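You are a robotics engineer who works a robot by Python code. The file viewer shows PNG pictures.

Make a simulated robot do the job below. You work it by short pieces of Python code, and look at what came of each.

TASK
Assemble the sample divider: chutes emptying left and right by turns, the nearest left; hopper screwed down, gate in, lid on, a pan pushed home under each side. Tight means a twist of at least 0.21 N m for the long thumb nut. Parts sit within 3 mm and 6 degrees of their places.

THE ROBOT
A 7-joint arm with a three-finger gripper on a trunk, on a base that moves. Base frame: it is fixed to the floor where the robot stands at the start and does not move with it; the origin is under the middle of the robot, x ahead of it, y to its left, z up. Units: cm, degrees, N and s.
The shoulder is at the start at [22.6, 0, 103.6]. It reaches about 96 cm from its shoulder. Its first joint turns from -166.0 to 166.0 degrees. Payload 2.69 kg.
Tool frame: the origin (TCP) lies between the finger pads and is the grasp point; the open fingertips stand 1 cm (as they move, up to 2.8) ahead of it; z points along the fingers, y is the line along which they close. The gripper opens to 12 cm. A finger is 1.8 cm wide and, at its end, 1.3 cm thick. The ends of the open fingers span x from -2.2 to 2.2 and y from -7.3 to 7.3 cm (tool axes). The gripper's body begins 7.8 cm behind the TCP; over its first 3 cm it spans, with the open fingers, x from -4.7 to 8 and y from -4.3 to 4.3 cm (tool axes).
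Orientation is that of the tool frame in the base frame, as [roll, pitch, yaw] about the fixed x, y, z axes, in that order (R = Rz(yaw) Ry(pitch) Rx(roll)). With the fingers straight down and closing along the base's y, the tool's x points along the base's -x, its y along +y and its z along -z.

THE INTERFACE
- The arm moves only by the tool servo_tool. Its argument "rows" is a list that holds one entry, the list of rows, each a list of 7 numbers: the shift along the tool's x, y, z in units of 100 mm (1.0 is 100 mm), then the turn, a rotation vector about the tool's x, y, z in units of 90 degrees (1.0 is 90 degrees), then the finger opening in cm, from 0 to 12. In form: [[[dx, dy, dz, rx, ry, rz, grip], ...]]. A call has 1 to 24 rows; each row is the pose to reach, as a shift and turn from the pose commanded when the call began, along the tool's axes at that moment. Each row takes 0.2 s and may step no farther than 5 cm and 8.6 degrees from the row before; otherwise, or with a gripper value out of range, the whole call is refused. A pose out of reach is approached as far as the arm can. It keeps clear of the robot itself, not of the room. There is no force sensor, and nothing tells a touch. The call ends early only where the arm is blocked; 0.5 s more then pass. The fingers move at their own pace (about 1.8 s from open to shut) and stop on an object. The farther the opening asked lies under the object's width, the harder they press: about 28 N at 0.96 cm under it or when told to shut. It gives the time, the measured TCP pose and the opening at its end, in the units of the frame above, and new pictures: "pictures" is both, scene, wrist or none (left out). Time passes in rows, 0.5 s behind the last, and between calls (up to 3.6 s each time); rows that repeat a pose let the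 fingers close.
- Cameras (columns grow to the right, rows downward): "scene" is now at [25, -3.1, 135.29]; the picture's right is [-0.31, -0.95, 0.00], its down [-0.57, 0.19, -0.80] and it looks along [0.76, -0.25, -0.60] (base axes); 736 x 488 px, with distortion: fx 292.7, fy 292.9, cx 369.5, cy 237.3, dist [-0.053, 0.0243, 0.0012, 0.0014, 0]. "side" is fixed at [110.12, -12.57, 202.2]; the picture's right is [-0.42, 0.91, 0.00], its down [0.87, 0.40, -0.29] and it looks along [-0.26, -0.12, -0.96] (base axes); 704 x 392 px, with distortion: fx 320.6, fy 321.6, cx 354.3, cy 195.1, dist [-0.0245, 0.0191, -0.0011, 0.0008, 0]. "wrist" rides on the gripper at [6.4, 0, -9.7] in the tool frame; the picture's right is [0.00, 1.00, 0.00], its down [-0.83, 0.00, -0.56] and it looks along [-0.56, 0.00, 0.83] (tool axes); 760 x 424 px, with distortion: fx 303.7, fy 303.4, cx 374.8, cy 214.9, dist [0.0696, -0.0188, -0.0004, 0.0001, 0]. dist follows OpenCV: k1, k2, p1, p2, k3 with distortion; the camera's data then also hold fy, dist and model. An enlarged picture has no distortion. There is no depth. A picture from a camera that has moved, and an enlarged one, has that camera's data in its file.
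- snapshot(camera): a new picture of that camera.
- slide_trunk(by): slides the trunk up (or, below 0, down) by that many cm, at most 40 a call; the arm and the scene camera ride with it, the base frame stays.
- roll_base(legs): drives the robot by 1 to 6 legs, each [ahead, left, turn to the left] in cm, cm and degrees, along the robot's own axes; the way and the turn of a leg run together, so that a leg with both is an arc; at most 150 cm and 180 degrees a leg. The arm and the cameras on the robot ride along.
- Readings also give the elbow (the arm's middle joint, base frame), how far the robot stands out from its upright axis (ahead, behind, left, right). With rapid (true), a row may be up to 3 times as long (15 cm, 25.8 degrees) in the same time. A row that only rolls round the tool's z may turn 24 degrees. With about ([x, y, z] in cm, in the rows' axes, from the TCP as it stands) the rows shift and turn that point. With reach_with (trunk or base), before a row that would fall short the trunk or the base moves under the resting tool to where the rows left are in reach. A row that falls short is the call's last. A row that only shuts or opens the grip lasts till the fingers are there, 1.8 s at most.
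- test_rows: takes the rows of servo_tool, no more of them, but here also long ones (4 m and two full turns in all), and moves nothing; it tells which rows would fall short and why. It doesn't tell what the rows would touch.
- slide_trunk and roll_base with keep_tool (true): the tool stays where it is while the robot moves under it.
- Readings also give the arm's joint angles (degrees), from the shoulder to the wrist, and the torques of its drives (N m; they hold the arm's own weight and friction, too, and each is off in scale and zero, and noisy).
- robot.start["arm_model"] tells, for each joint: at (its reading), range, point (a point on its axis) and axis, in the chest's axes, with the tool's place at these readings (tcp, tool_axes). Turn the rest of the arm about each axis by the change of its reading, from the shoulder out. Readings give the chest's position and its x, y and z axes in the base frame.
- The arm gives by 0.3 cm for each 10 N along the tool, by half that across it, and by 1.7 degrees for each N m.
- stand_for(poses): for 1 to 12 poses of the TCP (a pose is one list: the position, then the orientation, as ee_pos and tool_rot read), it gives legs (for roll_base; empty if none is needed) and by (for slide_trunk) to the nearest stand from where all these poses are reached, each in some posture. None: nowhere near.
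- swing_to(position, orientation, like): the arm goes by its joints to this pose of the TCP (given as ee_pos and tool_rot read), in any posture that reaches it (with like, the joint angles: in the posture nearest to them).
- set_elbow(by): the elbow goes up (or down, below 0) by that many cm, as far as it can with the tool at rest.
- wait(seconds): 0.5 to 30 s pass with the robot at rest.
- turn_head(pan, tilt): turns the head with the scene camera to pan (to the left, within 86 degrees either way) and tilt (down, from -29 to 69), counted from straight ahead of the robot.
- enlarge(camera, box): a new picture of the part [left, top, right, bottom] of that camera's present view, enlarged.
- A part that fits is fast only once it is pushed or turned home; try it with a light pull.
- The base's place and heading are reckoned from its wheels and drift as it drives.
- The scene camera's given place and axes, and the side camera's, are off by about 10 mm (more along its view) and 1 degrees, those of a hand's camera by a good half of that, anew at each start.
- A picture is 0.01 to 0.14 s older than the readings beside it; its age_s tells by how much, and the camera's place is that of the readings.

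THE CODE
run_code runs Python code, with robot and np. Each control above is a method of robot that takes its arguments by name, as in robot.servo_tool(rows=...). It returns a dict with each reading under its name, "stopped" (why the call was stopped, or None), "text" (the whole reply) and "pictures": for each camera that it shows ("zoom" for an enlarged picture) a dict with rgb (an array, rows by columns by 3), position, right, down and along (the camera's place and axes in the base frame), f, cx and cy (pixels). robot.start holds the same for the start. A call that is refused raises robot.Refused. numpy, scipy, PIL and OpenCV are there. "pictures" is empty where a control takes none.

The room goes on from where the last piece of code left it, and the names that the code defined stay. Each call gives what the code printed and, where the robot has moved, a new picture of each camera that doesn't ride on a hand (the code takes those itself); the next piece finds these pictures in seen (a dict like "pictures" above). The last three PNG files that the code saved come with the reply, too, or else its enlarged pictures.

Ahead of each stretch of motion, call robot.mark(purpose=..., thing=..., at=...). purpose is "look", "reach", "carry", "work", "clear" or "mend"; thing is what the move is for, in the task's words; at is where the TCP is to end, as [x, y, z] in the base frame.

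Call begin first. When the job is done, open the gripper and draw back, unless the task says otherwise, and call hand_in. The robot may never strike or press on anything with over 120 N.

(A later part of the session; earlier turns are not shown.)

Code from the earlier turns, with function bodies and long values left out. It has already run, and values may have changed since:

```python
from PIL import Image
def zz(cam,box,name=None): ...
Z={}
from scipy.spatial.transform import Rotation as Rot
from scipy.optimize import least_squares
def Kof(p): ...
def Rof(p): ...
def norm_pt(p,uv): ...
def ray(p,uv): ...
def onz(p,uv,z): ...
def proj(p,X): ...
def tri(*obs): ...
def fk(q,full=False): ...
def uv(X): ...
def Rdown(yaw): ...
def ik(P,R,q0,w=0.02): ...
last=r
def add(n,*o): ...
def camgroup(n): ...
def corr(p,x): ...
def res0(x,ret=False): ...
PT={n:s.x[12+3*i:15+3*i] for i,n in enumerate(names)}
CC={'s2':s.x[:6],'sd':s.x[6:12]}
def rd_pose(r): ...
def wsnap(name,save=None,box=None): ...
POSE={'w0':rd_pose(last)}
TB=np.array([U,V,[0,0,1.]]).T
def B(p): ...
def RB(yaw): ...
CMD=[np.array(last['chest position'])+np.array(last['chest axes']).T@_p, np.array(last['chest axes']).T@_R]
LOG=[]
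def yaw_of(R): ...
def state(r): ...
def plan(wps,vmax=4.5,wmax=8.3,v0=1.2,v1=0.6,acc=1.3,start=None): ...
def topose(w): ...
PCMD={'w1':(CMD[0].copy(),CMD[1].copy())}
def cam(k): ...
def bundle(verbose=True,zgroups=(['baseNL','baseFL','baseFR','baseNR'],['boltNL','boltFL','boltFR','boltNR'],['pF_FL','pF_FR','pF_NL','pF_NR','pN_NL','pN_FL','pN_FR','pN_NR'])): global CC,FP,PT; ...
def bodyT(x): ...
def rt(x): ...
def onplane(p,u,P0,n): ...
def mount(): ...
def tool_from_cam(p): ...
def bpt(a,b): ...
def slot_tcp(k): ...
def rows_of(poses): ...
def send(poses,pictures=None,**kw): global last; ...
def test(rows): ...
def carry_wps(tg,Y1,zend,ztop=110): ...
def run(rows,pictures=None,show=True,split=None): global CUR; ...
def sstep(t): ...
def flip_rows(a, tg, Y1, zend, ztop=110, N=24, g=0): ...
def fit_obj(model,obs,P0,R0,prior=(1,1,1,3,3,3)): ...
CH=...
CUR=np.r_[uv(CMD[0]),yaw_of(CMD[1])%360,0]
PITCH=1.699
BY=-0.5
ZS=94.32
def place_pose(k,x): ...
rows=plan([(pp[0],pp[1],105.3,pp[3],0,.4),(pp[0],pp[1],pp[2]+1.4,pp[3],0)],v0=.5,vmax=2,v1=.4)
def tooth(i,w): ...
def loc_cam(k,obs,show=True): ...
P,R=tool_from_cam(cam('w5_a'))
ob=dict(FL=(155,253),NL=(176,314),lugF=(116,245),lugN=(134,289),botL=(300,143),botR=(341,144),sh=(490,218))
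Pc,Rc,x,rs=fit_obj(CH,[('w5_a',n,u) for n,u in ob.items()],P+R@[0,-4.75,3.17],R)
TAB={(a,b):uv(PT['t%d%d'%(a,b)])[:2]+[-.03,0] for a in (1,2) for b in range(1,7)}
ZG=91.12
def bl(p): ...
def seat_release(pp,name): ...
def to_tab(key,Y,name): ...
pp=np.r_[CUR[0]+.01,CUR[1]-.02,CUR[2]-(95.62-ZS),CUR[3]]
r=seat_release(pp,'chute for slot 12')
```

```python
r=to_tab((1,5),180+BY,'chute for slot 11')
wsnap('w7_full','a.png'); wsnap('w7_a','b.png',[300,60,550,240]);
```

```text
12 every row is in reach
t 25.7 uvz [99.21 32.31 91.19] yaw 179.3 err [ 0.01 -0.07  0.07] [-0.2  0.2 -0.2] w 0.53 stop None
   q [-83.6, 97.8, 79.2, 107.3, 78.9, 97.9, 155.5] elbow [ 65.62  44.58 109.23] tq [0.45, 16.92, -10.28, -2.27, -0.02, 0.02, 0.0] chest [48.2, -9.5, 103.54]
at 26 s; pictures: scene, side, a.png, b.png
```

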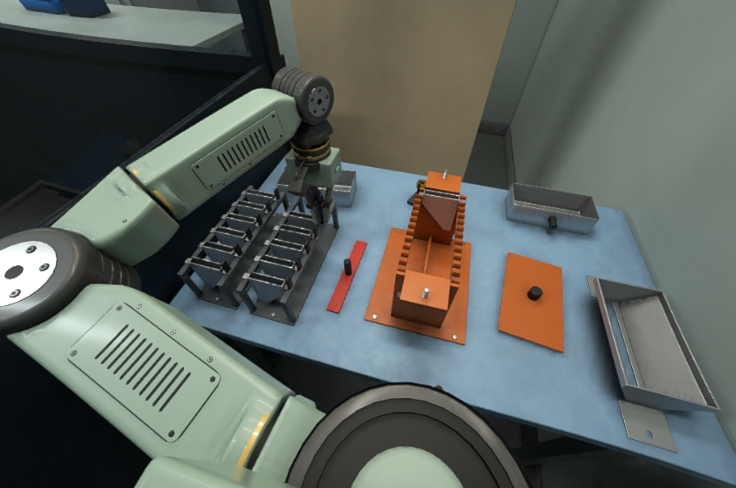

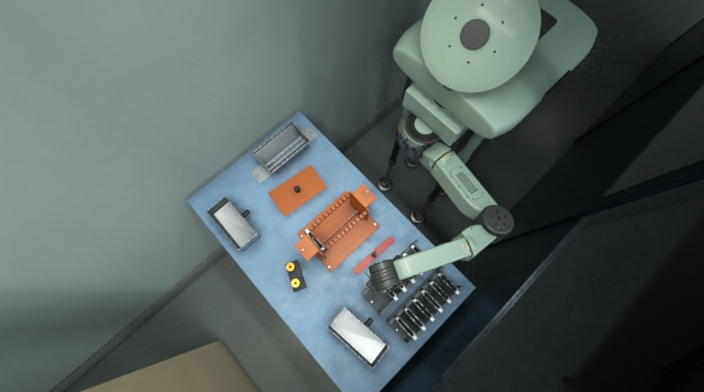

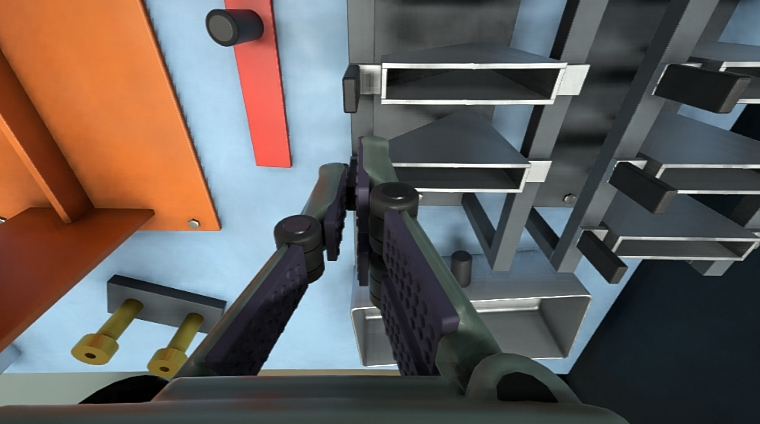

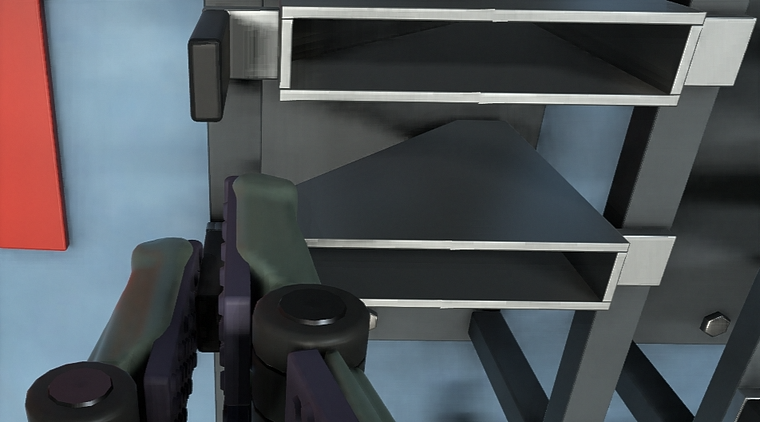

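```python
from scipy.ndimage import map_coordinates, gaussian_filter
from scipy.optimize import minimize
wsnap('w7_n',None,[50,260,250,385]); POSE['w7']=rd_pose(r)
def grad(p,sig):
    I=np.sqrt(p['rgb'].astype(float)+4)
    return [gaussian_filter(I,(sig,sig,0),order=(0,1,0)),gaussian_filter(I,(sig,sig,0),order=(1,0,0))]
def pin(p,X):
    Xc=(X-p['position'])@p['_R']; return np.c_[p['f']*Xc[:,0]/Xc[:,2]+p['cx'],p.get('fy',p['f'])*Xc[:,1]/Xc[:,2]+p['cy']]
def edge_fit(ps,segs,P0,R0,prior,starts=((0,0,0,0,0,0),),n=12,sigs=(2.5,1.2)):
    """ps: list of cameras; segs: list (per camera) of segment lists in object axes"""
    for p in ps: p['_R']=Rof(p)
    t=np.linspace(.06,.94,n)[None,:,None]; S=[np.array(s,float) for s in segs]
    X=[(s[:,:1]*(1-t)+s[:,1:]*t).reshape(-1,3) for s in S]; D=[np.repeat(s[:,1]-s[:,0],n,0)*.01 for s in S]
    def pose(x): return P0+R0@x[:3],R0@Rot.from_rotvec(np.radians(x[3:])).as_matrix()
    def score(x,G):
        P,R=pose(x); tot=0
        for p,g,Xi,Di in zip(ps,G,X,D):
            a=pin(p,P+Xi@R.T); d=pin(p,P+(Xi+Di)@R.T)-a; d/=np.linalg.norm(d,axis=1)[:,None]
            v=np.array([-d[:,1]*map_coordinates(g[0][...,c],[a[:,1],a[:,0]],order=1)+d[:,0]*map_coordinates(g[1][...,c],[a[:,1],a[:,0]],order=1) for c in range(3)])
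            tot+=np.sum(np.sqrt(np.linalg.norm(v,axis=0)+.02))
        return -tot+np.sum((x/np.array(prior))**2)
    pr=np.array(prior,float); best=None
    Gs=[[grad(p,s) for p in ps] for s in sigs]
    for x in starts:
        x=np.array(x,float)
        for G in Gs:
            o=minimize(lambda y:score(y*pr,G),x/pr,method='BFGS',options=dict(eps=2e-3,maxiter=40)); x=o.x*pr
        if best is None or o.fun<best[0]: best=(o.fun,x)
    return (*pose(best[1]),best[1],best[0])
def overlay(p,segs,P,R,name,col=(0,255,0),img=None):
    im=np.ascontiguousarray(p['rgb'].copy()) if img is None else img
    for a,b in segs:
        q=proj(p,[P+R@np.array(a),P+R@np.array(b)])
        for t in np.linspace(0,1,max(2,int(np.linalg.norm(q[0]-q[1])/7))):
            c=(q[0]*(1-t)+q[1]*t).round().astype(int)
            if 0<=c[0]<im.shape[1] and 0<=c[1]<im.shape[0]: im[c[1],c[0]]=col; im[min(c[1]+1,im.shape[0]-1),c[0]]=col
    if name: Image.fromarray(im).save(name)
    return im
def chute_segs(sg):
    # object axes = tool axes, origin at mouth centre; the spout end lies toward sg*y
    s=[((.75,3.6,0),(.75,-1.8,0)),((.58,3.4,0),(.58,-1.8,0)),((-.73,3.6,0),(-.73,-1.2,0)),((-.56,3.4,0),(-.56,-1.2,0)),
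       ((.75,3.6,0),(-.73,3.6,0)),((.6,4.95,.76),(-.58,4.95,.76)),((.6,4.95,.76),(.6,3.8,.76)),((-.58,4.95,.76),(-.58,3.8,.76)),
       ((.75,3.6,0),(.75,3.55,9.1)),((.75,3.55,9.1),(.75,2.1,9.1)),((.75,2.1,9.1),(.75,-2.0,4.28))]
    return [((a[0],sg*a[1],a[2]),(b[0],sg*b[1],b[2])) for a,b in s]
def inhand(k,sg,save=None):
    p=cam(k); P,R=tool_from_cam(p)
    Pc,Rc,x,sc_=edge_fit([p],[chute_segs(sg)],P+R@[0,sg*4.75,3.2],R,(.2,.1,.1,.7,.7,.7),starts=[(d,0,0,0,0,0) for d in (-.2,-.1,0,.1,.2)])
    print('in hand',x,'score %.0f'%sc_,'centre',uv(Pc)); 
    if save: overlay(p,chute_segs(sg),Pc,Rc,save)
    return x
for k in ('w3_a','w4_a','w5_a'): inhand(k,-1,'a.png')
x=inhand('w7_a',1,'b.png')
```

```text
in hand [-0.07 -0.   -0.09  0.07 -0.08  0.43] score -191 centre [103.45  37.1   87.98]
in hand [-0.09  0.04 -0.04  0.35 -0.04  0.41] score -151 centre [106.27   9.14 103.17]
in hand [-0.07  0.08 -0.09  0.53 -0.12  0.49] score -157 centre [106.03   9.22  95.76]
in hand [ 0.03 -0.04 -0.13 -0.03 -0.39 -0.22] score -185 centre [99.27 36.91 87.96]
at 26 s; pictures: a.png, b.png
```

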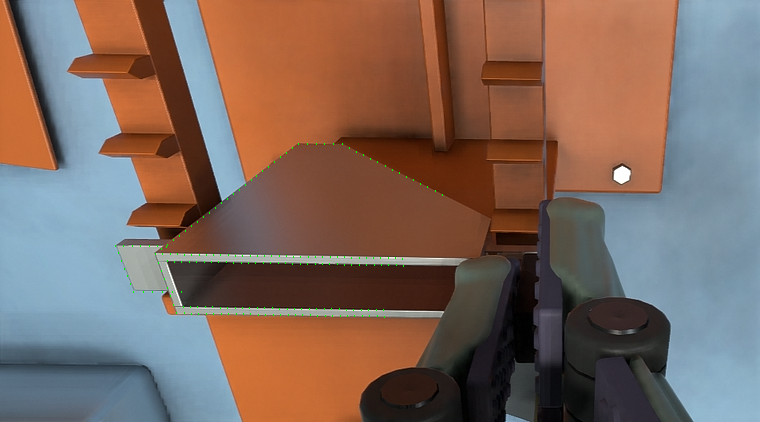

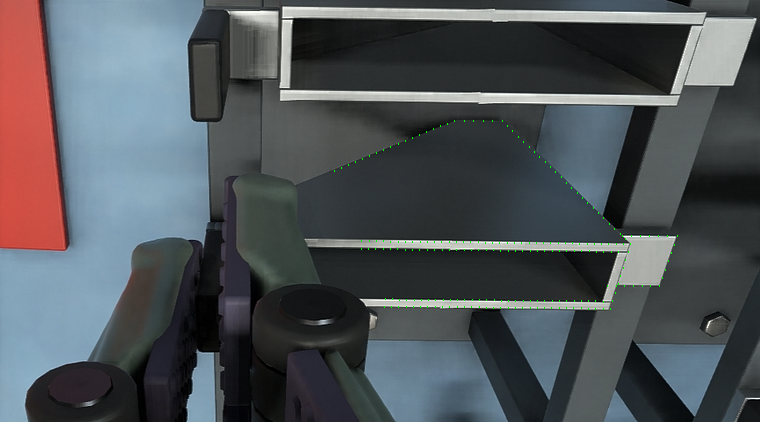

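```python
def inhand(k,sg,save=None):
    p=cam(k); P,R=tool_from_cam(p)
    Pc,Rc,x,sc_=edge_fit([p],[chute_segs(sg)],P+R@[0,sg*4.75,3.17],R,(.2,.1,.02,.3,.3,.3),starts=[(d,0,0,0,0,0) for d in (-.2,-.1,0,.1,.2)])
    print('in hand',x,'score %.0f'%sc_,'centre',uv(Pc))
    if save: overlay(p,chute_segs(sg),Pc,Rc,save)
    return x
def place_pose(k,x,sg,Y):
    c=np.r_[bpt((k-6.5)*PITCH,0),ZS]; p=c-Rdown(Y)@(np.array([0,sg*4.75,3.2])+[x[0],x[1],0])
    assert np.linalg.norm(p[:2]-slot_tcp(k))<.4,(p,slot_tcp(k))
    return np.r_[p,Y]
BOX={-1:[140,40,420,240],1:[300,40,580,240]}
NW=[10]
def look(sg,save=None):
    NW[0]+=1; k='w%d_a'%NW[0]; wsnap(k,save,BOX[sg]); return k
def carry(k,x,sg,bias=-.3,hover=1.4):
    flip=(k%2==0); Y0=CUR[3]; Y1=Y0 if not flip else (Y0-180 if Y0>270 else Y0+180)
    pp=place_pose(k,x,sg,Y1); u0,v0=CUR[:2]
    robot.mark(purpose='carry',thing='chute for slot %d'%k,at=bl(pp))
    down=[(pp[0]+bias,pp[1],pp[2]+3.4,Y1,0,.8,2.6),(pp[0],pp[1],pp[2]+hover,Y1,0,0,1.2)]
    if flip:
        lift=plan([(u0,v0,103.5,Y0,0)],v0=.7,v1=1.5)
        fl=flip_rows(lift[-1],(pp[0]+bias,pp[1]),Y1,107.5)
        dn=plan(down,start=fl[-1],v0=1.,v1=.4); rows=np.vstack([lift,fl,dn]); split=[len(lift),len(lift)+len(fl)]
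    else:
        d=np.array([pp[0]+bias-u0,pp[1]-v0]); fr=.4
        rows=plan([(u0,v0,104,Y0,0,3.5),(u0+d[0]*fr,v0+d[1]*fr,110,Y0,0,5),(pp[0]+bias,pp[1],110,Y1,0,1.0),(pp[0]+bias,pp[1],107,Y1,0,0,2)]+down,v0=.7,v1=.4); split=None
    tt=test(rows); print(len(rows),tt); assert 'every row' in tt
    r=run(rows,split=split); return pp
def check(k,sg,save):
    kk=look(sg); x=inhand(kk,sg); p=cam(kk); P,R=tool_from_cam(p)
    im=overlay(p,chute_segs(sg),P+R@(np.array([0,sg*4.75,3.17])+x[:3]),R,None)
    overlay(p,[(tooth(i,a),tooth(i,b)) for i in range(13) for a,b in (('Rin','Rout'),('Lin','Lout')) if (tooth(i,a)-p['position'])@p['along']>3],np.zeros(3),np.eye(3),save,(0,255,255),im)
    e1=uv(P-CMD[0]); e2=uv(rd_pose(last)[0]-CMD[0]); print('tool err cam',e1,'reading',e2)
    return x,(e1+e2)/2
sg=1; x=inhand('w7_a',sg)
pp=carry(11,x,sg); x,e=check(11,sg,'a.png'); zz('scene',[375,160,498,250],'b.png');
```

```text
in hand [-0.01  0.01 -0.01  0.02 -0.22 -0.13] score -181 centre [99.31 36.97 87.87]
17 every row is in reach
t 29.5 uvz [104.16   4.34  98.94] yaw 179.3 err [-0.17  0.    0.02] [-0.2  0.2 -0.2] w 0.53 stop None
   q [-49.7, 110.4, 77.5, 103.6, 66.7, 96.4, 123.2] elbow [ 82.22  33.   116.85] tq [0.52, 16.51, -9.86, -4.05, -0.1, 0.15, 0.03] chest [48.2, -9.59, 103.69]
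in hand [-0.02 -0.01 -0.01 -0.04 -0.11  0.01] score -186 centre [104.52   8.97  95.66]
tool err cam [ 0.13 -0.09 -0.07] reading [-0.17  0.    0.02]
at 30 s; pictures: scene, side, a.png, b.png
```

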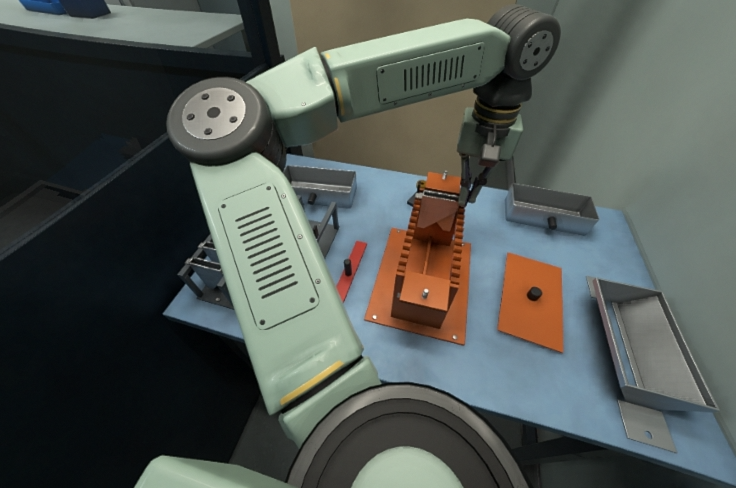

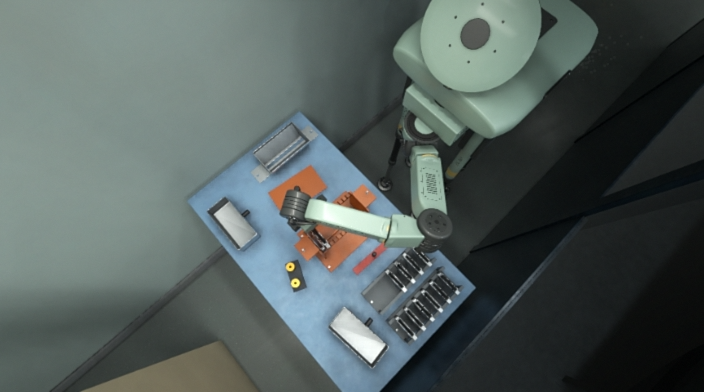

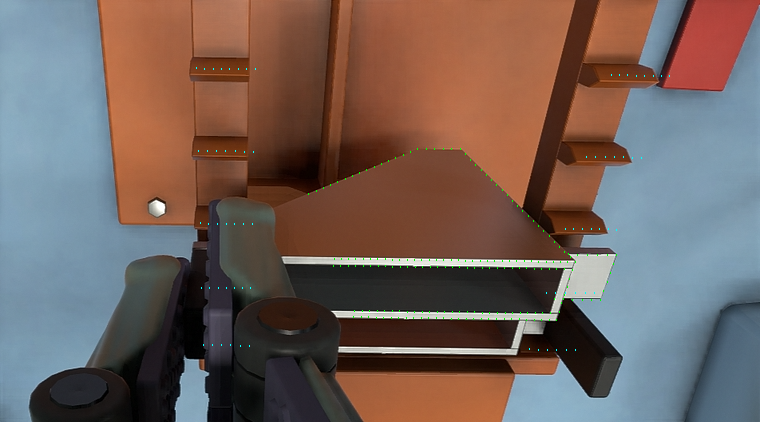

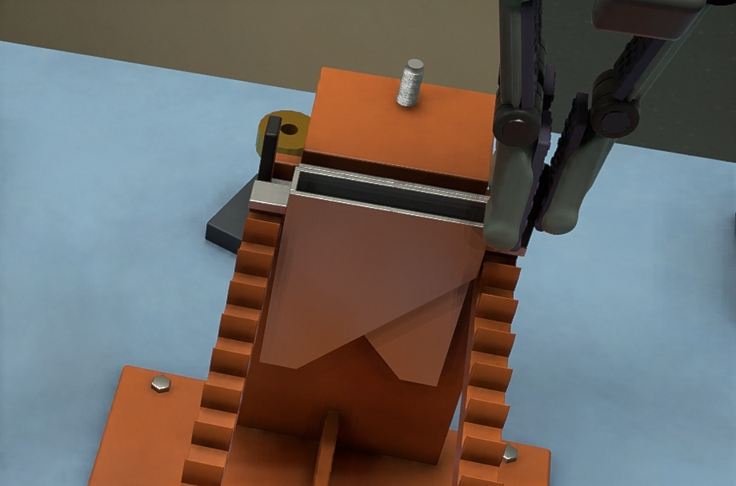

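```python
def cam_cmd(k,pose=None):
    P,R=pose if pose is not None else CMD; mp,mR=mount(); p=dict(Z[k]); p['position']=P+R@mp; p['right'],p['down'],p['along']=(R@mR).T; return p
def check(k,sg,save,kk=None):
    kk=kk or look(sg); x=inhand(kk,sg); p=cam_cmd(kk); P,R=CMD
    im=overlay(p,chute_segs(sg),P+R@(np.array([0,sg*4.75,3.17])+x[:3]),R,None)
    overlay(p,[(tooth(i,a),tooth(i,b)) for i in range(13) for a,b in (('Rin','Rout'),('Lin','Lout')) if (tooth(i,a)-p['position'])@p['along']>3],np.zeros(3),np.eye(3),save,(0,255,255),im)
    e1=uv(tool_from_cam(cam(kk))[0]-CMD[0]); e2=uv(rd_pose(last)[0]-CMD[0]); print('tool err cam',e1,'reading',e2)
    return x,(e1+e2)/2
x,e=check(11,sg,'a.png','w%d_a'%NW[0])
```

```text
in hand [-0.02 -0.01 -0.01 -0.04 -0.11  0.01] score -186 centre [104.52   8.97  95.66]
tool err cam [ 0.13 -0.09 -0.07] reading [-0.17  0.    0.02]
at 30 s; pictures: a.png
```

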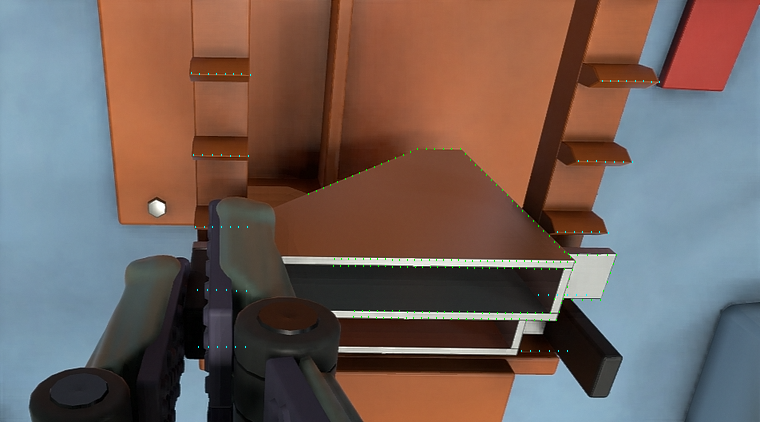

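```python
r=seat_release(pp,'chute for slot 11'); look(sg,'a.png')
assert not r['stopped']
r=to_tab((1,4),180+BY,'chute for slot 10'); sg=1
x=inhand(look(sg),sg,'b.png')
```

```text
t 31.0 uvz [104.22   4.26  97.62] yaw 179.3 err [-0.11 -0.07  0.1 ] [-0.2  0.1 -0.2] w 2.01 stop None
   q [-49.9, 109.5, 78.5, 104.7, 67.8, 95.4, 122.8] elbow [ 82.78  32.91 116.59] tq [0.39, 16.04, -9.57, -3.75, -0.06, 0.09, -0.02] chest [48.19, -9.58, 103.69]
14 every row is in reach
t 34.9 uvz [95.03 32.5  91.16] yaw 179.2 err [-0.01  0.08  0.04] [-0.1 -0.1 -0.3] w 0.51 stop None
   q [-90.4, 98.8, 78.4, 114.7, 77.0, 96.7, 154.9] elbow [ 61.51  45.09 109.62] tq [0.05, 15.53, -10.09, -2.37, -0.07, 0.04, -0.03] chest [48.12, -9.54, 103.55]
in hand [-0.03  0.01 -0.01  0.11 -0.04 -0.32] score -187 centre [95.25 37.12 87.89]
at 35 s; pictures: scene, side, a.png, b.png
```

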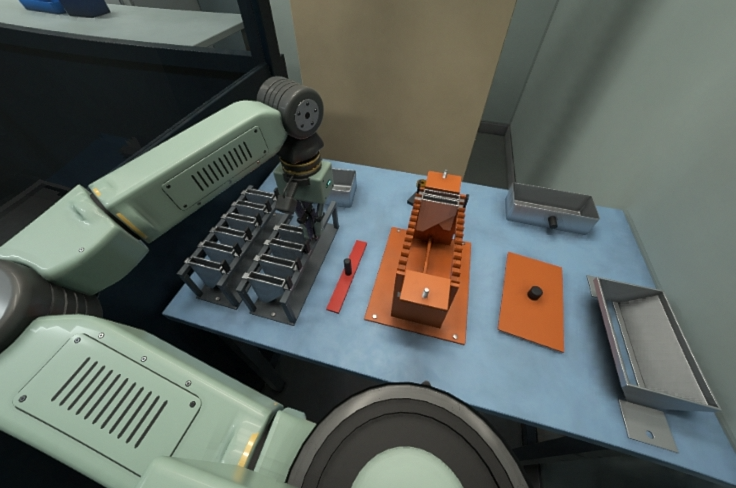

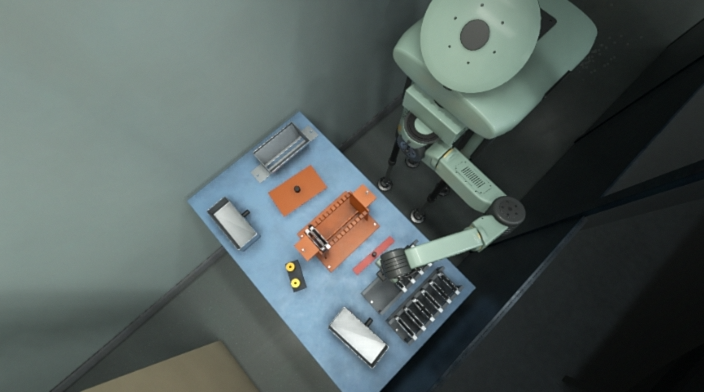

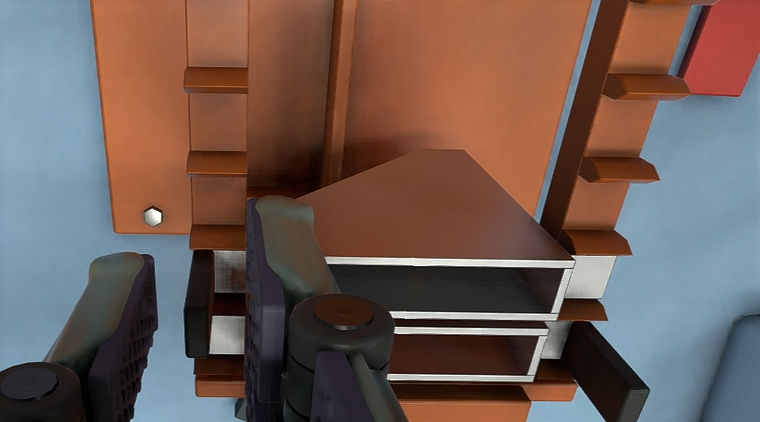

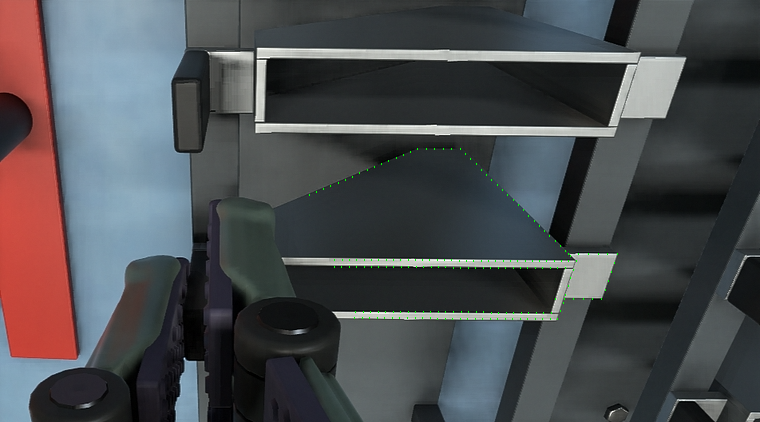

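```python
pp=carry(10,x,sg); x,e=check(10,sg,'a.png'); zz('scene',[375,160,498,250],'b.png');
```

```text
34 every row is in reach
t 43.1 uvz [102.71  13.77  99.02] yaw -0.6 err [-0.05 -0.11  0.1 ] [-0.2  0.1 -0.1] w 0.51 stop None
   q [-64.0, 112.3, 77.3, 106.9, 64.8, 94.7, -45.9] elbow [ 75.56  37.77 118.11] tq [0.5, 14.8, -9.48, -4.51, 0.02, -0.08, -0.04] chest [48.0, -9.54, 103.69]
in hand [-0.04 -0.05 -0.01 -0.07 -0.13 -0.02] score -171 centre [102.69   9.11  95.71]
tool err cam [ 0.   -0.06 -0.07] reading [-0.05 -0.11  0.1 ]
at 43 s; pictures: scene, side, a.png, b.png
```

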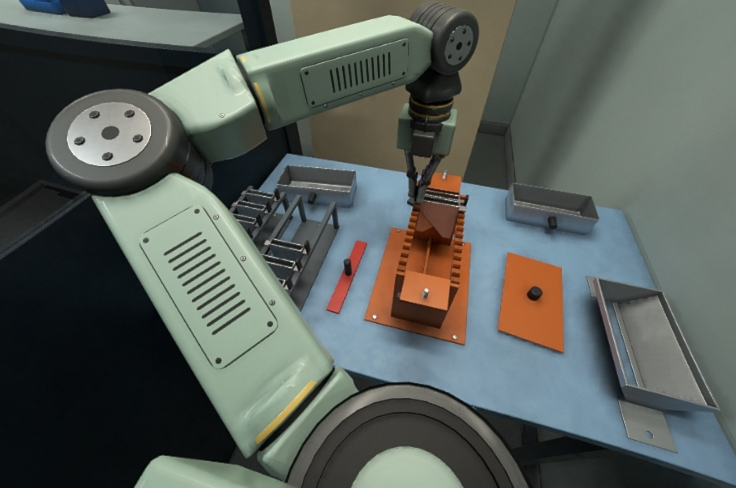

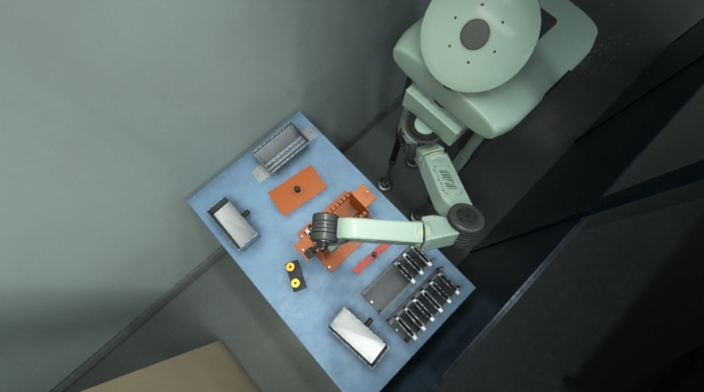

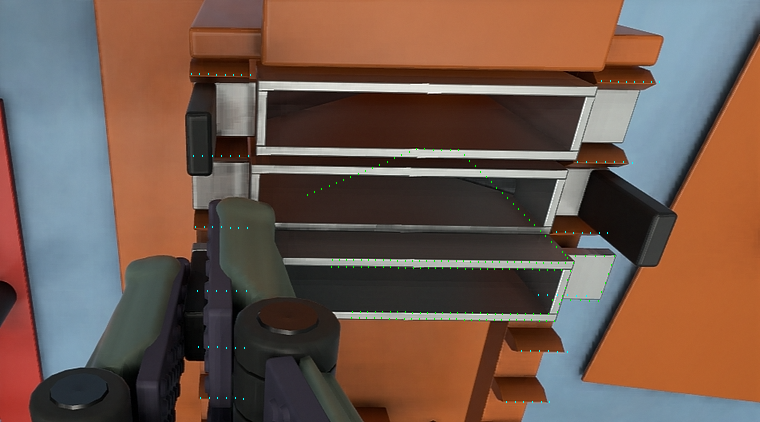

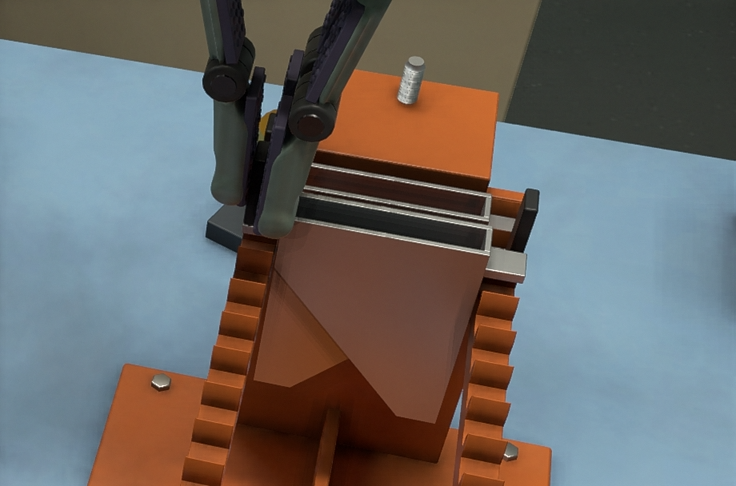

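```python
def to_tab(key,Y,name,lift=False):
    t=TAB[key]; u0,v0,z0,Y0=CUR[:4]
    robot.mark(purpose='reach',thing=name,at=bl([t[0],t[1],ZG]))
    rows=plan([(u0,v0,101.8,Y0,2.0,1.8),(t[0],t[1],100.5,Y,2.2,4.5),(t[0],t[1],93.5,Y,2.2),(t[0],t[1],ZG,Y,2.2,0,1.2)],v0=.7,v1=.35)
    rows=np.vstack([rows,np.r_[rows[-1][:4],0]]); tt=test(rows); print(len(rows),tt); assert 'every row' in tt
    return run(rows)
def carry_set(k,x,sg,bias=-.3):
    flip=(k%2==0); Y0=CUR[3]; Y1=Y0 if not flip else (Y0-180 if Y0>270 else Y0+180)
    pp=place_pose(k,x,sg,Y1); u0,v0=CUR[:2]
    robot.mark(purpose='carry',thing='chute for slot %d'%k,at=bl(pp))
    down=[(pp[0]+bias,pp[1],pp[2]+3.6,Y1,0,.8,2.6),(pp[0],pp[1],pp[2]+1.7,Y1,0,.3,1.2),(*pp,0,0,.65)]
    if flip:
        lift=plan([(u0,v0,103.5,Y0,0)],v0=.7,v1=1.5)
        fl=flip_rows(lift[-1],(pp[0]+bias,pp[1]),Y1,107.5)
        dn=plan(down,start=fl[-1],v0=1.,v1=.25); rows=np.vstack([lift,fl,dn]); split=[len(lift),len(lift)+len(fl)]
    else:
        d=np.array([pp[0]+bias-u0,pp[1]-v0]); fr=.4
        rows=plan([(u0,v0,104,Y0,0,3.5),(u0+d[0]*fr,v0+d[1]*fr,110,Y0,0,5),(pp[0]+bias,pp[1],110,Y1,0,1.0),(pp[0]+bias,pp[1],107,Y1,0,0,2)]+down,v0=.7,v1=.25); split=None
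        if len(rows)>24: split=[int(np.where(rows[:,2]>107.2)[0][-1])+1]
    tt=test(rows); print(len(rows),tt); assert 'every row' in tt
    r=run(rows,split=split); assert not r['stopped']
    return pp
def release(name,g=2.0):
    robot.mark(purpose='clear',thing=name,at=bl(CUR))
    return run(np.array([np.r_[CUR[:4],g]]),show=False)
def seated_ok(sg,x0):
    x=inhand(look(sg),sg); e=uv(rd_pose(last)[0]-CMD[0])
    return np.abs(x[:2]-x0[:2]).max()<.12 and np.abs(x[3:]).max()<1.2 and abs(e[2])<.3
r=seat_release(pp,'chute for slot 10'); look(sg,'a.png'); assert not r['stopped']
r=to_tab((2,6),360+BY,'chute for slot 9'); sg=-1
x=inhand(look(sg),sg,'b.png')
```

```text
t 44.4 uvz [102.66  13.87  97.59] yaw -0.6 err [-0.09 -0.01  0.07] [-0.1  0.1 -0.1] w 1.99 stop None
   q [-64.2, 111.4, 78.6, 108.0, 66.0, 93.6, -46.2] elbow [ 75.94  37.97 117.24] tq [-0.17, 15.28, -9.85, -4.54, -0.09, 0.01, 0.0] chest [47.99, -9.53, 103.7]
15 every row is in reach
t 48.5 uvz [103.43  45.02  91.  ] yaw -0.5 err [-0.09 -0.27 -0.12] [-0.4 -0.1 -0. ] w 0.53 stop None
   q [-80.2, 100.0, 85.2, 82.4, 80.2, 95.9, -2.5] elbow [ 67.8   43.69 110.38] tq [0.23, 20.78, -10.4, -2.22, -0.09, -0.01, 0.03] chest [47.99, -9.53, 103.69]
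in hand [-0.29  0.03 -0.01  0.05 -0.46  0.2 ] score -151 centre [103.48  49.8   87.83]
at 49 s; pictures: scene, side, a.png, b.png
```

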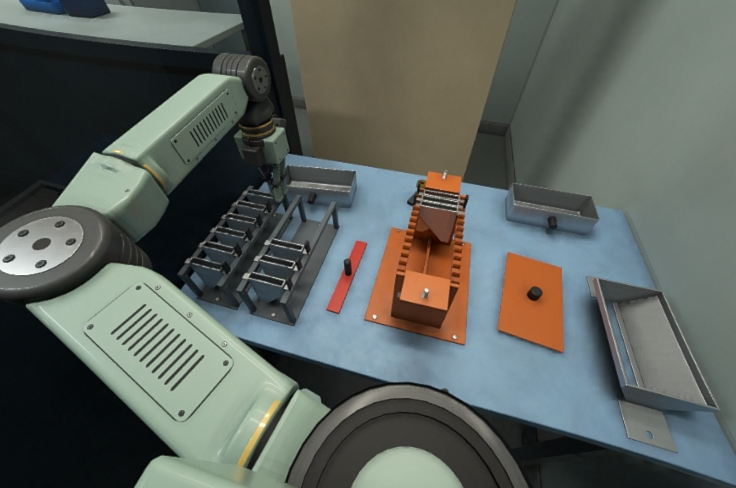

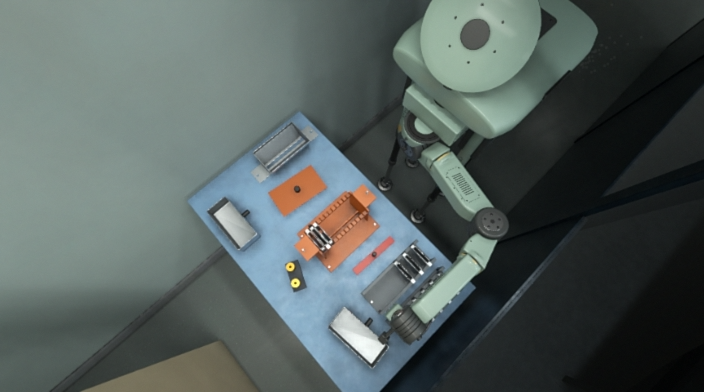

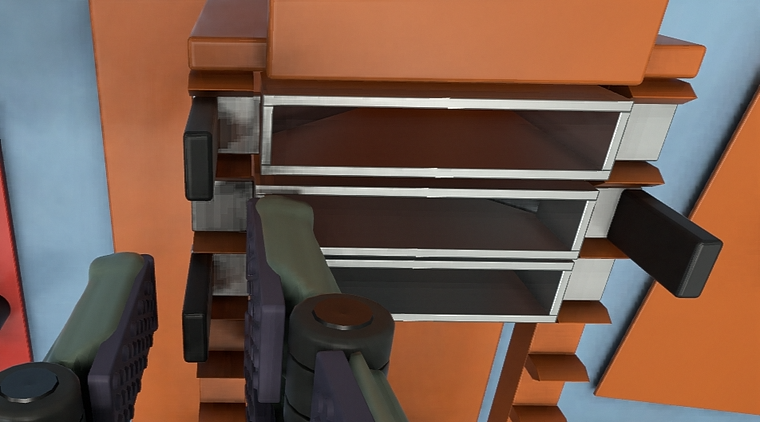

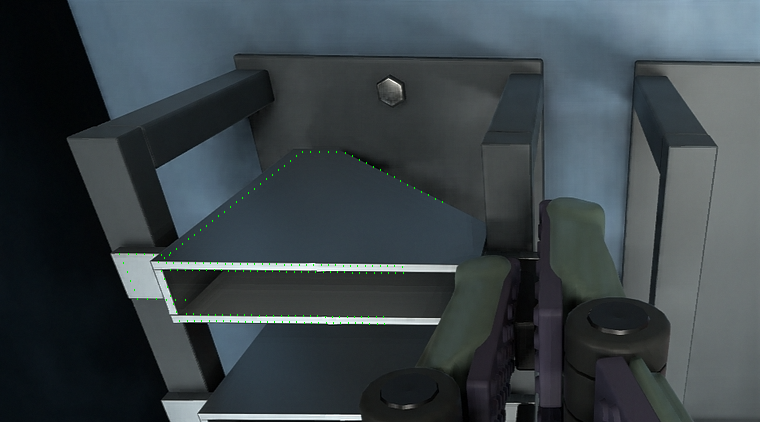

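```python
kk='w%d_a'%NW[0]
print(proj(cam_cmd(kk),PT['r2boltF']),proj(cam(kk),PT['r2boltF']),'seen (391,91)')
ob=dict(FL=(151,261),NL=(173,322),lugF=(111,253),lugN=(128,298),botL=(296,149),botR=(338,150),sh=(487,226))
P,R=tool_from_cam(cam(kk))
Pc,Rc,x,rs=fit_obj(CH,[(kk,n,u) for n,u in ob.items()],P+R@[0,-4.75,3.17],R); print(x,rs,uv(Pc),uv(P),CUR)
wsnap('w_t','a.png',[300,130,420,260]); wsnap('w_t2','b.png'); zz('scene',[215,150,338,232],'c.png');
```

```text
[[399.78  82.07]] [[391.67  90.74]] seen (391,91)
[-0.26 -0.09 -0.06  0.45 -0.25  0.25] [[-0.4, 0.3], [-0.8, -1.6], [0.2, -0.2], [1.6, 0.9], [-0.9, 0.1], [0.4, -0.1], [0.3, 0.2]] [103.52  49.92  87.87] [103.71  45.1   91.02] [103.52  45.29  91.12 359.5    0.  ]
at 49 s; pictures: a.png, b.png, c.png
```

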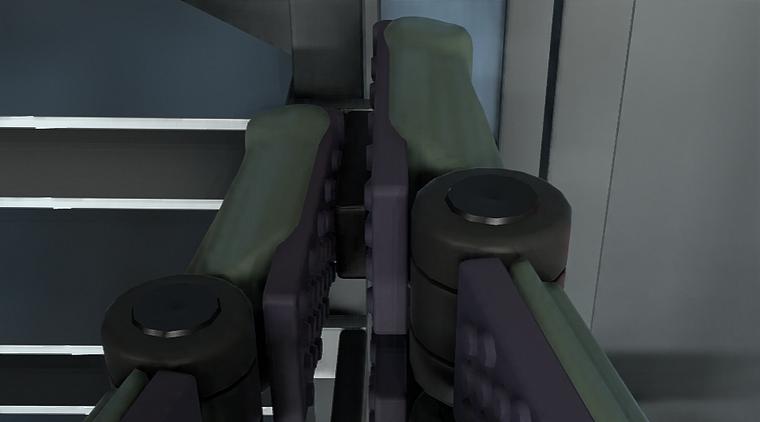

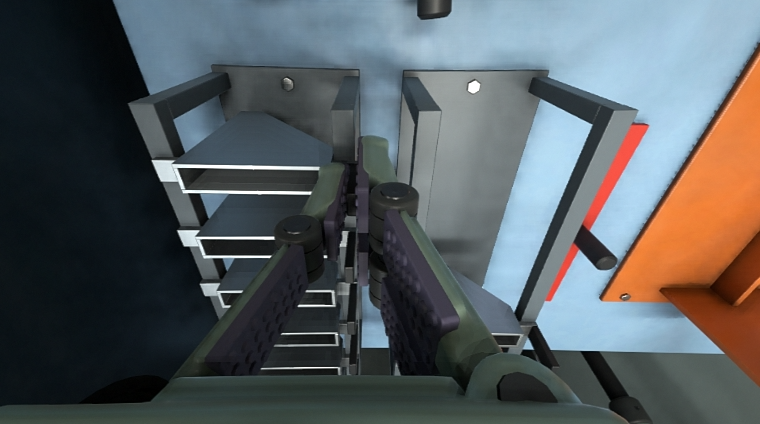

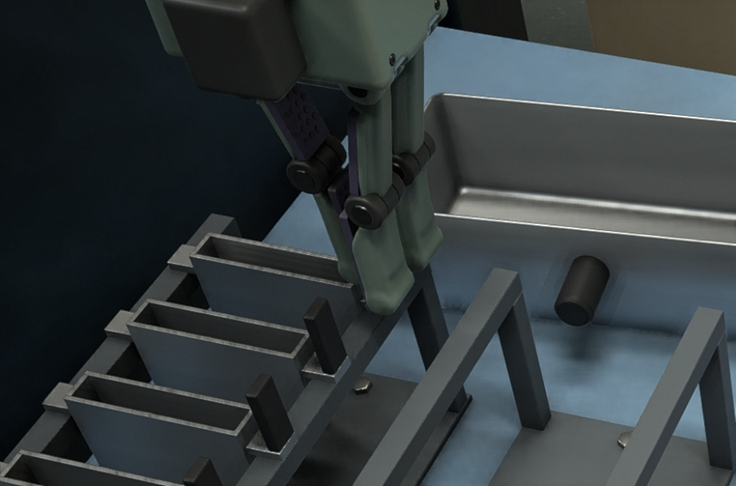

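```python
g=camgroup(kk); wsnap(g+'_b','a.png',[400,50,660,320])
for n in ('r1boltF','r2boltF','boltNL','gateK','gateFR','t25','t24','c26_NL'):
    print(n,uv(PT[n]),'cmd',proj(cam_cmd(g+'_b'),PT[n])[0],'read',proj(cam(g+'_b'),PT[n])[0])
q=last['joint angles']; p_,R_=fk(q); print('fk',uv(np.array([48.09,-9.52,103.65])+RB(0)@np.diag([1,-1,-1])@Rot.from_euler('z',-.05,degrees=True).as_matrix()@p_))
for c0,c1,rr in LOG:
    p_,R_=fk(rr['joint angles']); print(uv(c0),'fk-cmd',uv(np.array([48.09,-9.52,103.65])+TB@Rot.from_euler('z',-.05,degrees=True).as_matrix()@p_-c0),'read-cmd',uv(np.array(rr['ee_pos'])-c0),rr['robot x, y, heading'])
```

```text
r1boltF [105.98  37.07  78.41] cmd [324.77  51.02] read [318.    56.47]
r2boltF [106.12  50.01  78.51] cmd [34.19 45.76] read [28.22 52.15]
boltNL [84.83 17.29 78.59] cmd [550.94 380.24] read [546.02 381.93]
gateK [93.58 25.49 82.88] cmd [526.49 327.16] read [520.66 329.95]
gateFR [103.2   23.72  78.24] cmd [587.06 113.89] read [578.82 117.77]
t25 [99.37 45.34 90.12] cmd [130.39 343.09] read [124.7  350.07]
t24 [95.09 45.36 90.28] cmd [133.16 431.21] read [128.36 437.62]
c26_NL [102.83  53.66  88.01] cmd [-133.21  214.88] read [-139.97  223.28]
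fk [103.54  45.01  90.99]
[ 96.   1. 107.] fk-cmd [ 0.09 -0.01  0.09] read-cmd [ 0.19  0.1  -0.02] [36.41, -4.99, -22.4]
[103.9  32.5  96. ] fk-cmd [-0.03 -0.06 -0.02] read-cmd [-0.   -0.1  -0.11] [36.41, -4.99, -22.4]
[103.33  32.36  91.1 ] fk-cmd [ 0.04 -0.06  0.11] read-cmd [ 0.18 -0.11 -0.01] [36.41, -4.99, -22.4]
[103.33  32.36 103.5 ] fk-cmd [ 0.01 -0.06  0.06] read-cmd [-0.02 -0.02  0.03] [36.41, -4.99, -22.4]
[106.05  13.89 106.5 ] fk-cmd [-0.03 -0.1  -0.07] read-cmd [-0.02 -0.09 -0.08] [36.41, -4.99, -22.4]
[105.98  13.85  98.92] fk-cmd [-0.13  0.03 -0.07] read-cmd [ 0.03  0.03 -0.05] [36.41, -4.99, -22.4]
[105.99  13.83  97.62] fk-cmd [-0.08 -0.08  0.05] read-cmd [0.04 0.01 0.  ] [36.41, -4.99, -22.4]
[99.2  32.38 91.12] fk-cmd [-0.07 -0.14  0.11] read-cmd [ 0.01 -0.07  0.07] [36.41, -4.99, -22.4]
[104.33   4.34  98.92] fk-cmd [-0.17 -0.09 -0.03] read-cmd [-0.17  0.    0.02] [36.41, -4.99, -22.4]
[104.33   4.34  97.52] fk-cmd [-0.19 -0.02  0.07] read-cmd [-0.11 -0.07  0.1 ] [36.41, -4.99, -22.4]
[95.03 32.42 91.12] fk-cmd [-0.14 -0.08  0.18] read-cmd [-0.01  0.08  0.04] [36.41, -4.99, -22.4]
[ 95.03  32.42 103.5 ] fk-cmd [-0.13  0.15  0.06] read-cmd [-0.09  0.11 -0.01] [36.41, -4.99, -22.4]
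[102.45  13.88 107.5 ] fk-cmd [-0.12 -0.02  0.15] read-cmd [-0.05  0.05  0.13] [36.41, -4.99, -22.4]
[102.75  13.88  98.92] fk-cmd [-0.15 -0.13  0.09] read-cmd [-0.05 -0.11  0.1 ] [36.41, -4.99, -22.4]
[102.75  13.88  97.52] fk-cmd [-0.18  0.04  0.04] read-cmd [-0.09 -0.01  0.07] [36.41, -4.99, -22.4]
[103.52  45.29  91.12] fk-cmd [ 0.02 -0.27 -0.13] read-cmd [-0.09 -0.27 -0.12] [36.41, -4.99, -22.4]
at 49 s; pictures: a.png
```

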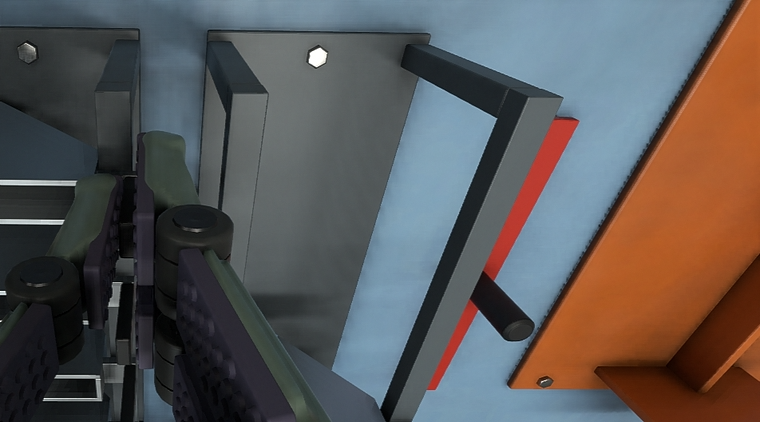

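```python
def true_err(kk):
    p_,R_=fk(last['joint angles'])
    e3=uv(np.array([48.09,-9.52,103.65])+TB@Rot.from_euler('z',-.05,degrees=True).as_matrix()@p_-CMD[0])+[.14,.04,-.07]
    e1=uv(tool_from_cam(cam(kk))[0]-CMD[0]); e2=uv(rd_pose(last)[0]-CMD[0])+[.05,0,-.04]
    e=.4*e3+.3*e1+.3*e2; print('tool err cam',e1,'reading',e2,'fk',e3,'->',e); return e
def inhand(k,sg,save=None,x0=(0,0,0)):
    p=cam(k); P,R=tool_from_cam(p)
    Pc,Rc,x,sc_=edge_fit([p],[chute_segs(sg)],P+R@[0,sg*4.75,3.17],R,(.3,.2,.02,.4,.3,.3),starts=[(x0[0]+d,x0[1]+e,0,0,0,0) for d in (-.2,-.1,0,.1,.2) for e in (-.1,.1)])
    print('in hand',x,'score %.0f'%sc_,'centre',uv(Pc))
    if save: overlay(p,chute_segs(sg),Pc,Rc,save)
    return x
def check(k,sg,save,kk=None,x0=(0,0,0)):
    kk=kk or look(sg); x=inhand(kk,sg,x0=x0); e=true_err(kk); P,R=CMD[0]+B(e),CMD[1]; p=cam_cmd(kk,(P,R))
    im=overlay(p,chute_segs(sg),P+R@(np.array([0,sg*4.75,3.17])+x[:3]),R@Rot.from_rotvec(np.radians(x[3:])).as_matrix(),None)
    overlay(p,[(tooth(i,a),tooth(i,b)) for i in range(13) for a,b in (('Rin','Rout'),('Lin','Lout')) if (tooth(i,a)-p['position'])@p['along']>3],np.zeros(3),np.eye(3),save,(0,255,255),im)
    return x,e
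x=inhand(kk,sg,x0=(-.2,0,0))
pp=carry(9,x,sg); x,e=check(9,sg,'a.png',x0=x); zz('scene',[375,160,498,250],'b.png');
```

```text
in hand [-0.28 -0.17 -0.02  0.17  0.1   0.14] score -180 centre [103.49  50.    87.83]
20 every row is in reach
t 52.9 uvz [101.03   4.31  99.  ] yaw -0.6 err [-0.19  0.1   0.08] [-0.2  0.1 -0.1] w 0.53 stop None
   q [-53.2, 111.6, 75.6, 109.8, 64.7, 95.2, -60.1] elbow [ 80.91  33.87 117.43] tq [-0.43, 14.97, -9.92, -4.5, 0.07, -0.17, 0.04] chest [48.08, -9.57, 103.68]
in hand [-0.19 -0.1  -0.01 -0.52  0.08  0.62] score -165 centre [101.06   9.15  95.68]
tool err cam [-0.01  0.09 -0.08] reading [-0.14  0.1   0.04] fk [-0.06  0.13  0.03] -> [-0.07  0.11  0.  ]
at 53 s; pictures: scene, side, a.png, b.png
```

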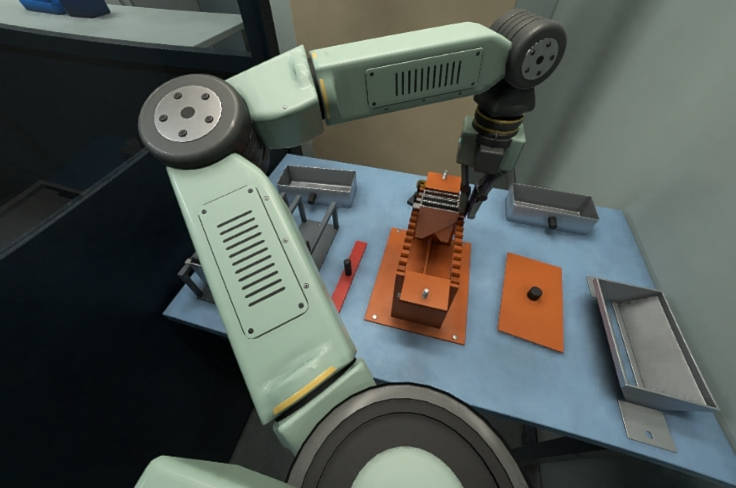

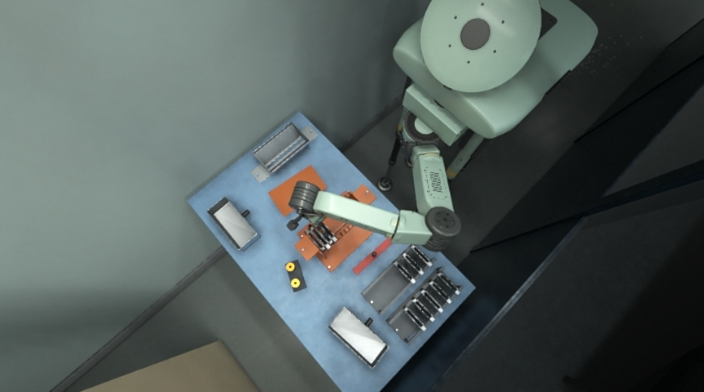

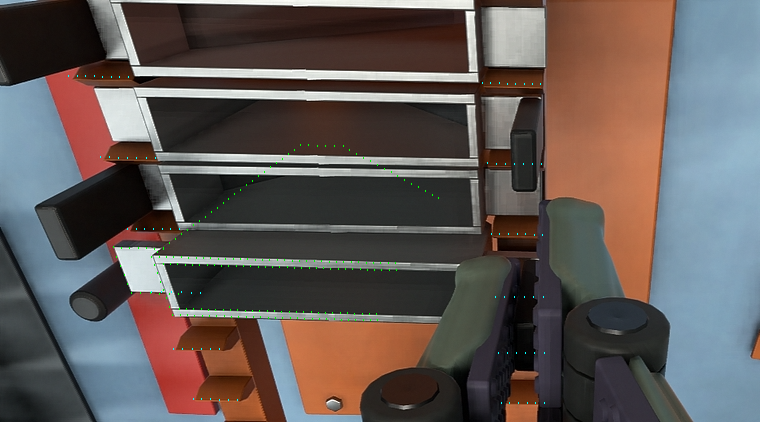

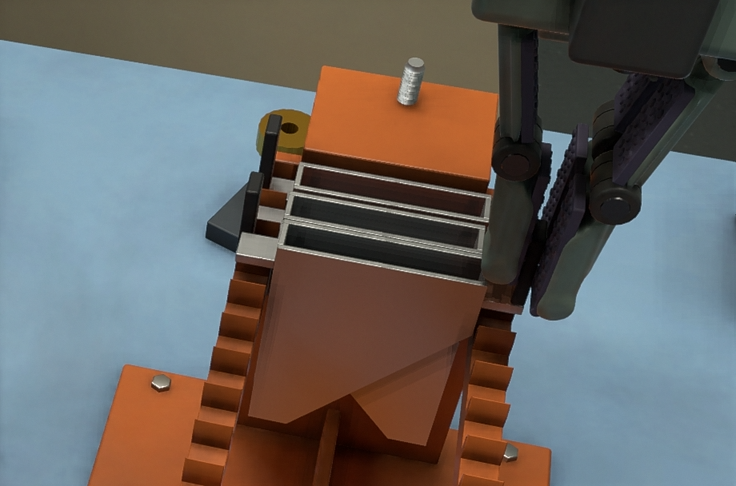

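```python
def inhand(k,sg,save=None,x0=(0,0,0),body=False):
    p=cam(k); P,R=tool_from_cam(p); segs=chute_segs(sg)[:8] if body else chute_segs(sg)
    Pc,Rc,x,sc_=edge_fit([p],[segs],P+R@[0,sg*4.75,3.17],R,(.3,.2,.02,.4,.3,1.5),starts=[(x0[0]+d,x0[1]+e,0,0,0,0) for d in (-.2,-.1,0,.1,.2) for e in (-.1,.1)])
    print('in hand',x,'score %.0f'%sc_,'centre',uv(Pc))
    if save: overlay(p,segs,Pc,Rc,save)
    return x
def final_pose(k,x,sg,e):
    Y=round((CUR[3]-BY)/180)*180+BY; dy=x[5]+sg*.3-.1; Y+=dy if abs(dy)>.4 else 0
    c=np.r_[bpt((k-6.5)*PITCH,0),ZS]; p=c-Rdown(Y)@(np.array([0,sg*4.75,3.2])+[x[0],x[1],0])-np.r_[e[:2],0]*.7
    print('correction',p[:2]-CUR[:2],Y-CUR[3]); assert np.linalg.norm(p[:2]-CUR[:2])<.35 and abs(Y-CUR[3])<2.5
    return np.r_[p,Y]
x=inhand('w%d_a'%NW[0],sg,'a.png',x0=x,body=True); pp=final_pose(9,x,sg,e)
```

```text
in hand [-0.2  -0.09 -0.01 -0.23 -0.06  0.92] score -151 centre [101.06   9.13  95.68]
correction [0.01 0.01] 0.5204625542957046
at 53 s; pictures: a.png
```

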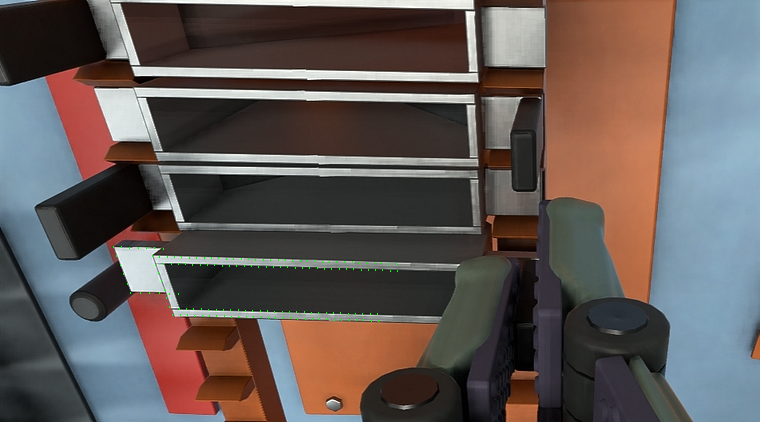

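```python
r=seat_release(pp,'chute for slot 9'); look(sg,'a.png'); assert not r['stopped']
TAB[(2,5)]+=[-.1,.1]
r=to_tab((2,5),360+BY,'chute for slot 8'); sg=-1
kk=look(sg); x=inhand(kk,sg,'b.png'); e=true_err(kk)
```

```text
t 54.3 uvz [101.1    4.27  97.62] yaw -0.3 err [-0.14  0.05  0.1 ] [-0.1   0.3  -0.32] w 2.0 stop None
   q [-52.8, 110.8, 77.2, 110.6, 65.9, 94.1, -60.8] elbow [ 81.3   33.96 117.36] tq [-0.09, 14.79, -9.74, -3.6, -0.04, -0.08, 0.04] chest [48.07, -9.58, 103.68]
17 every row is in reach
t 58.8 uvz [99.2 45.4 91.1] yaw -0.8 err [-0.04 -0.04 -0.02] [-0.3  0.1 -0.3] w 0.47 stop None
   q [-87.3, 101.0, 84.6, 90.2, 78.7, 95.3, -3.1] elbow [ 63.32  45.02 110.58] tq [0.33, 19.85, -10.1, -2.28, -0.01, -0.03, -0.01] chest [48.12, -9.53, 103.55]
in hand [-0.05 -0.07 -0.01  0.19  0.09  0.27] score -194 centre [99.33 50.36 87.78]
tool err cam [ 0.09  0.11 -0.16] reading [ 0.01 -0.04 -0.06] fk [ 0.13 -0.03  0.09] -> [ 0.08  0.01 -0.03]
at 59 s; pictures: scene, side, a.png, b.png
```

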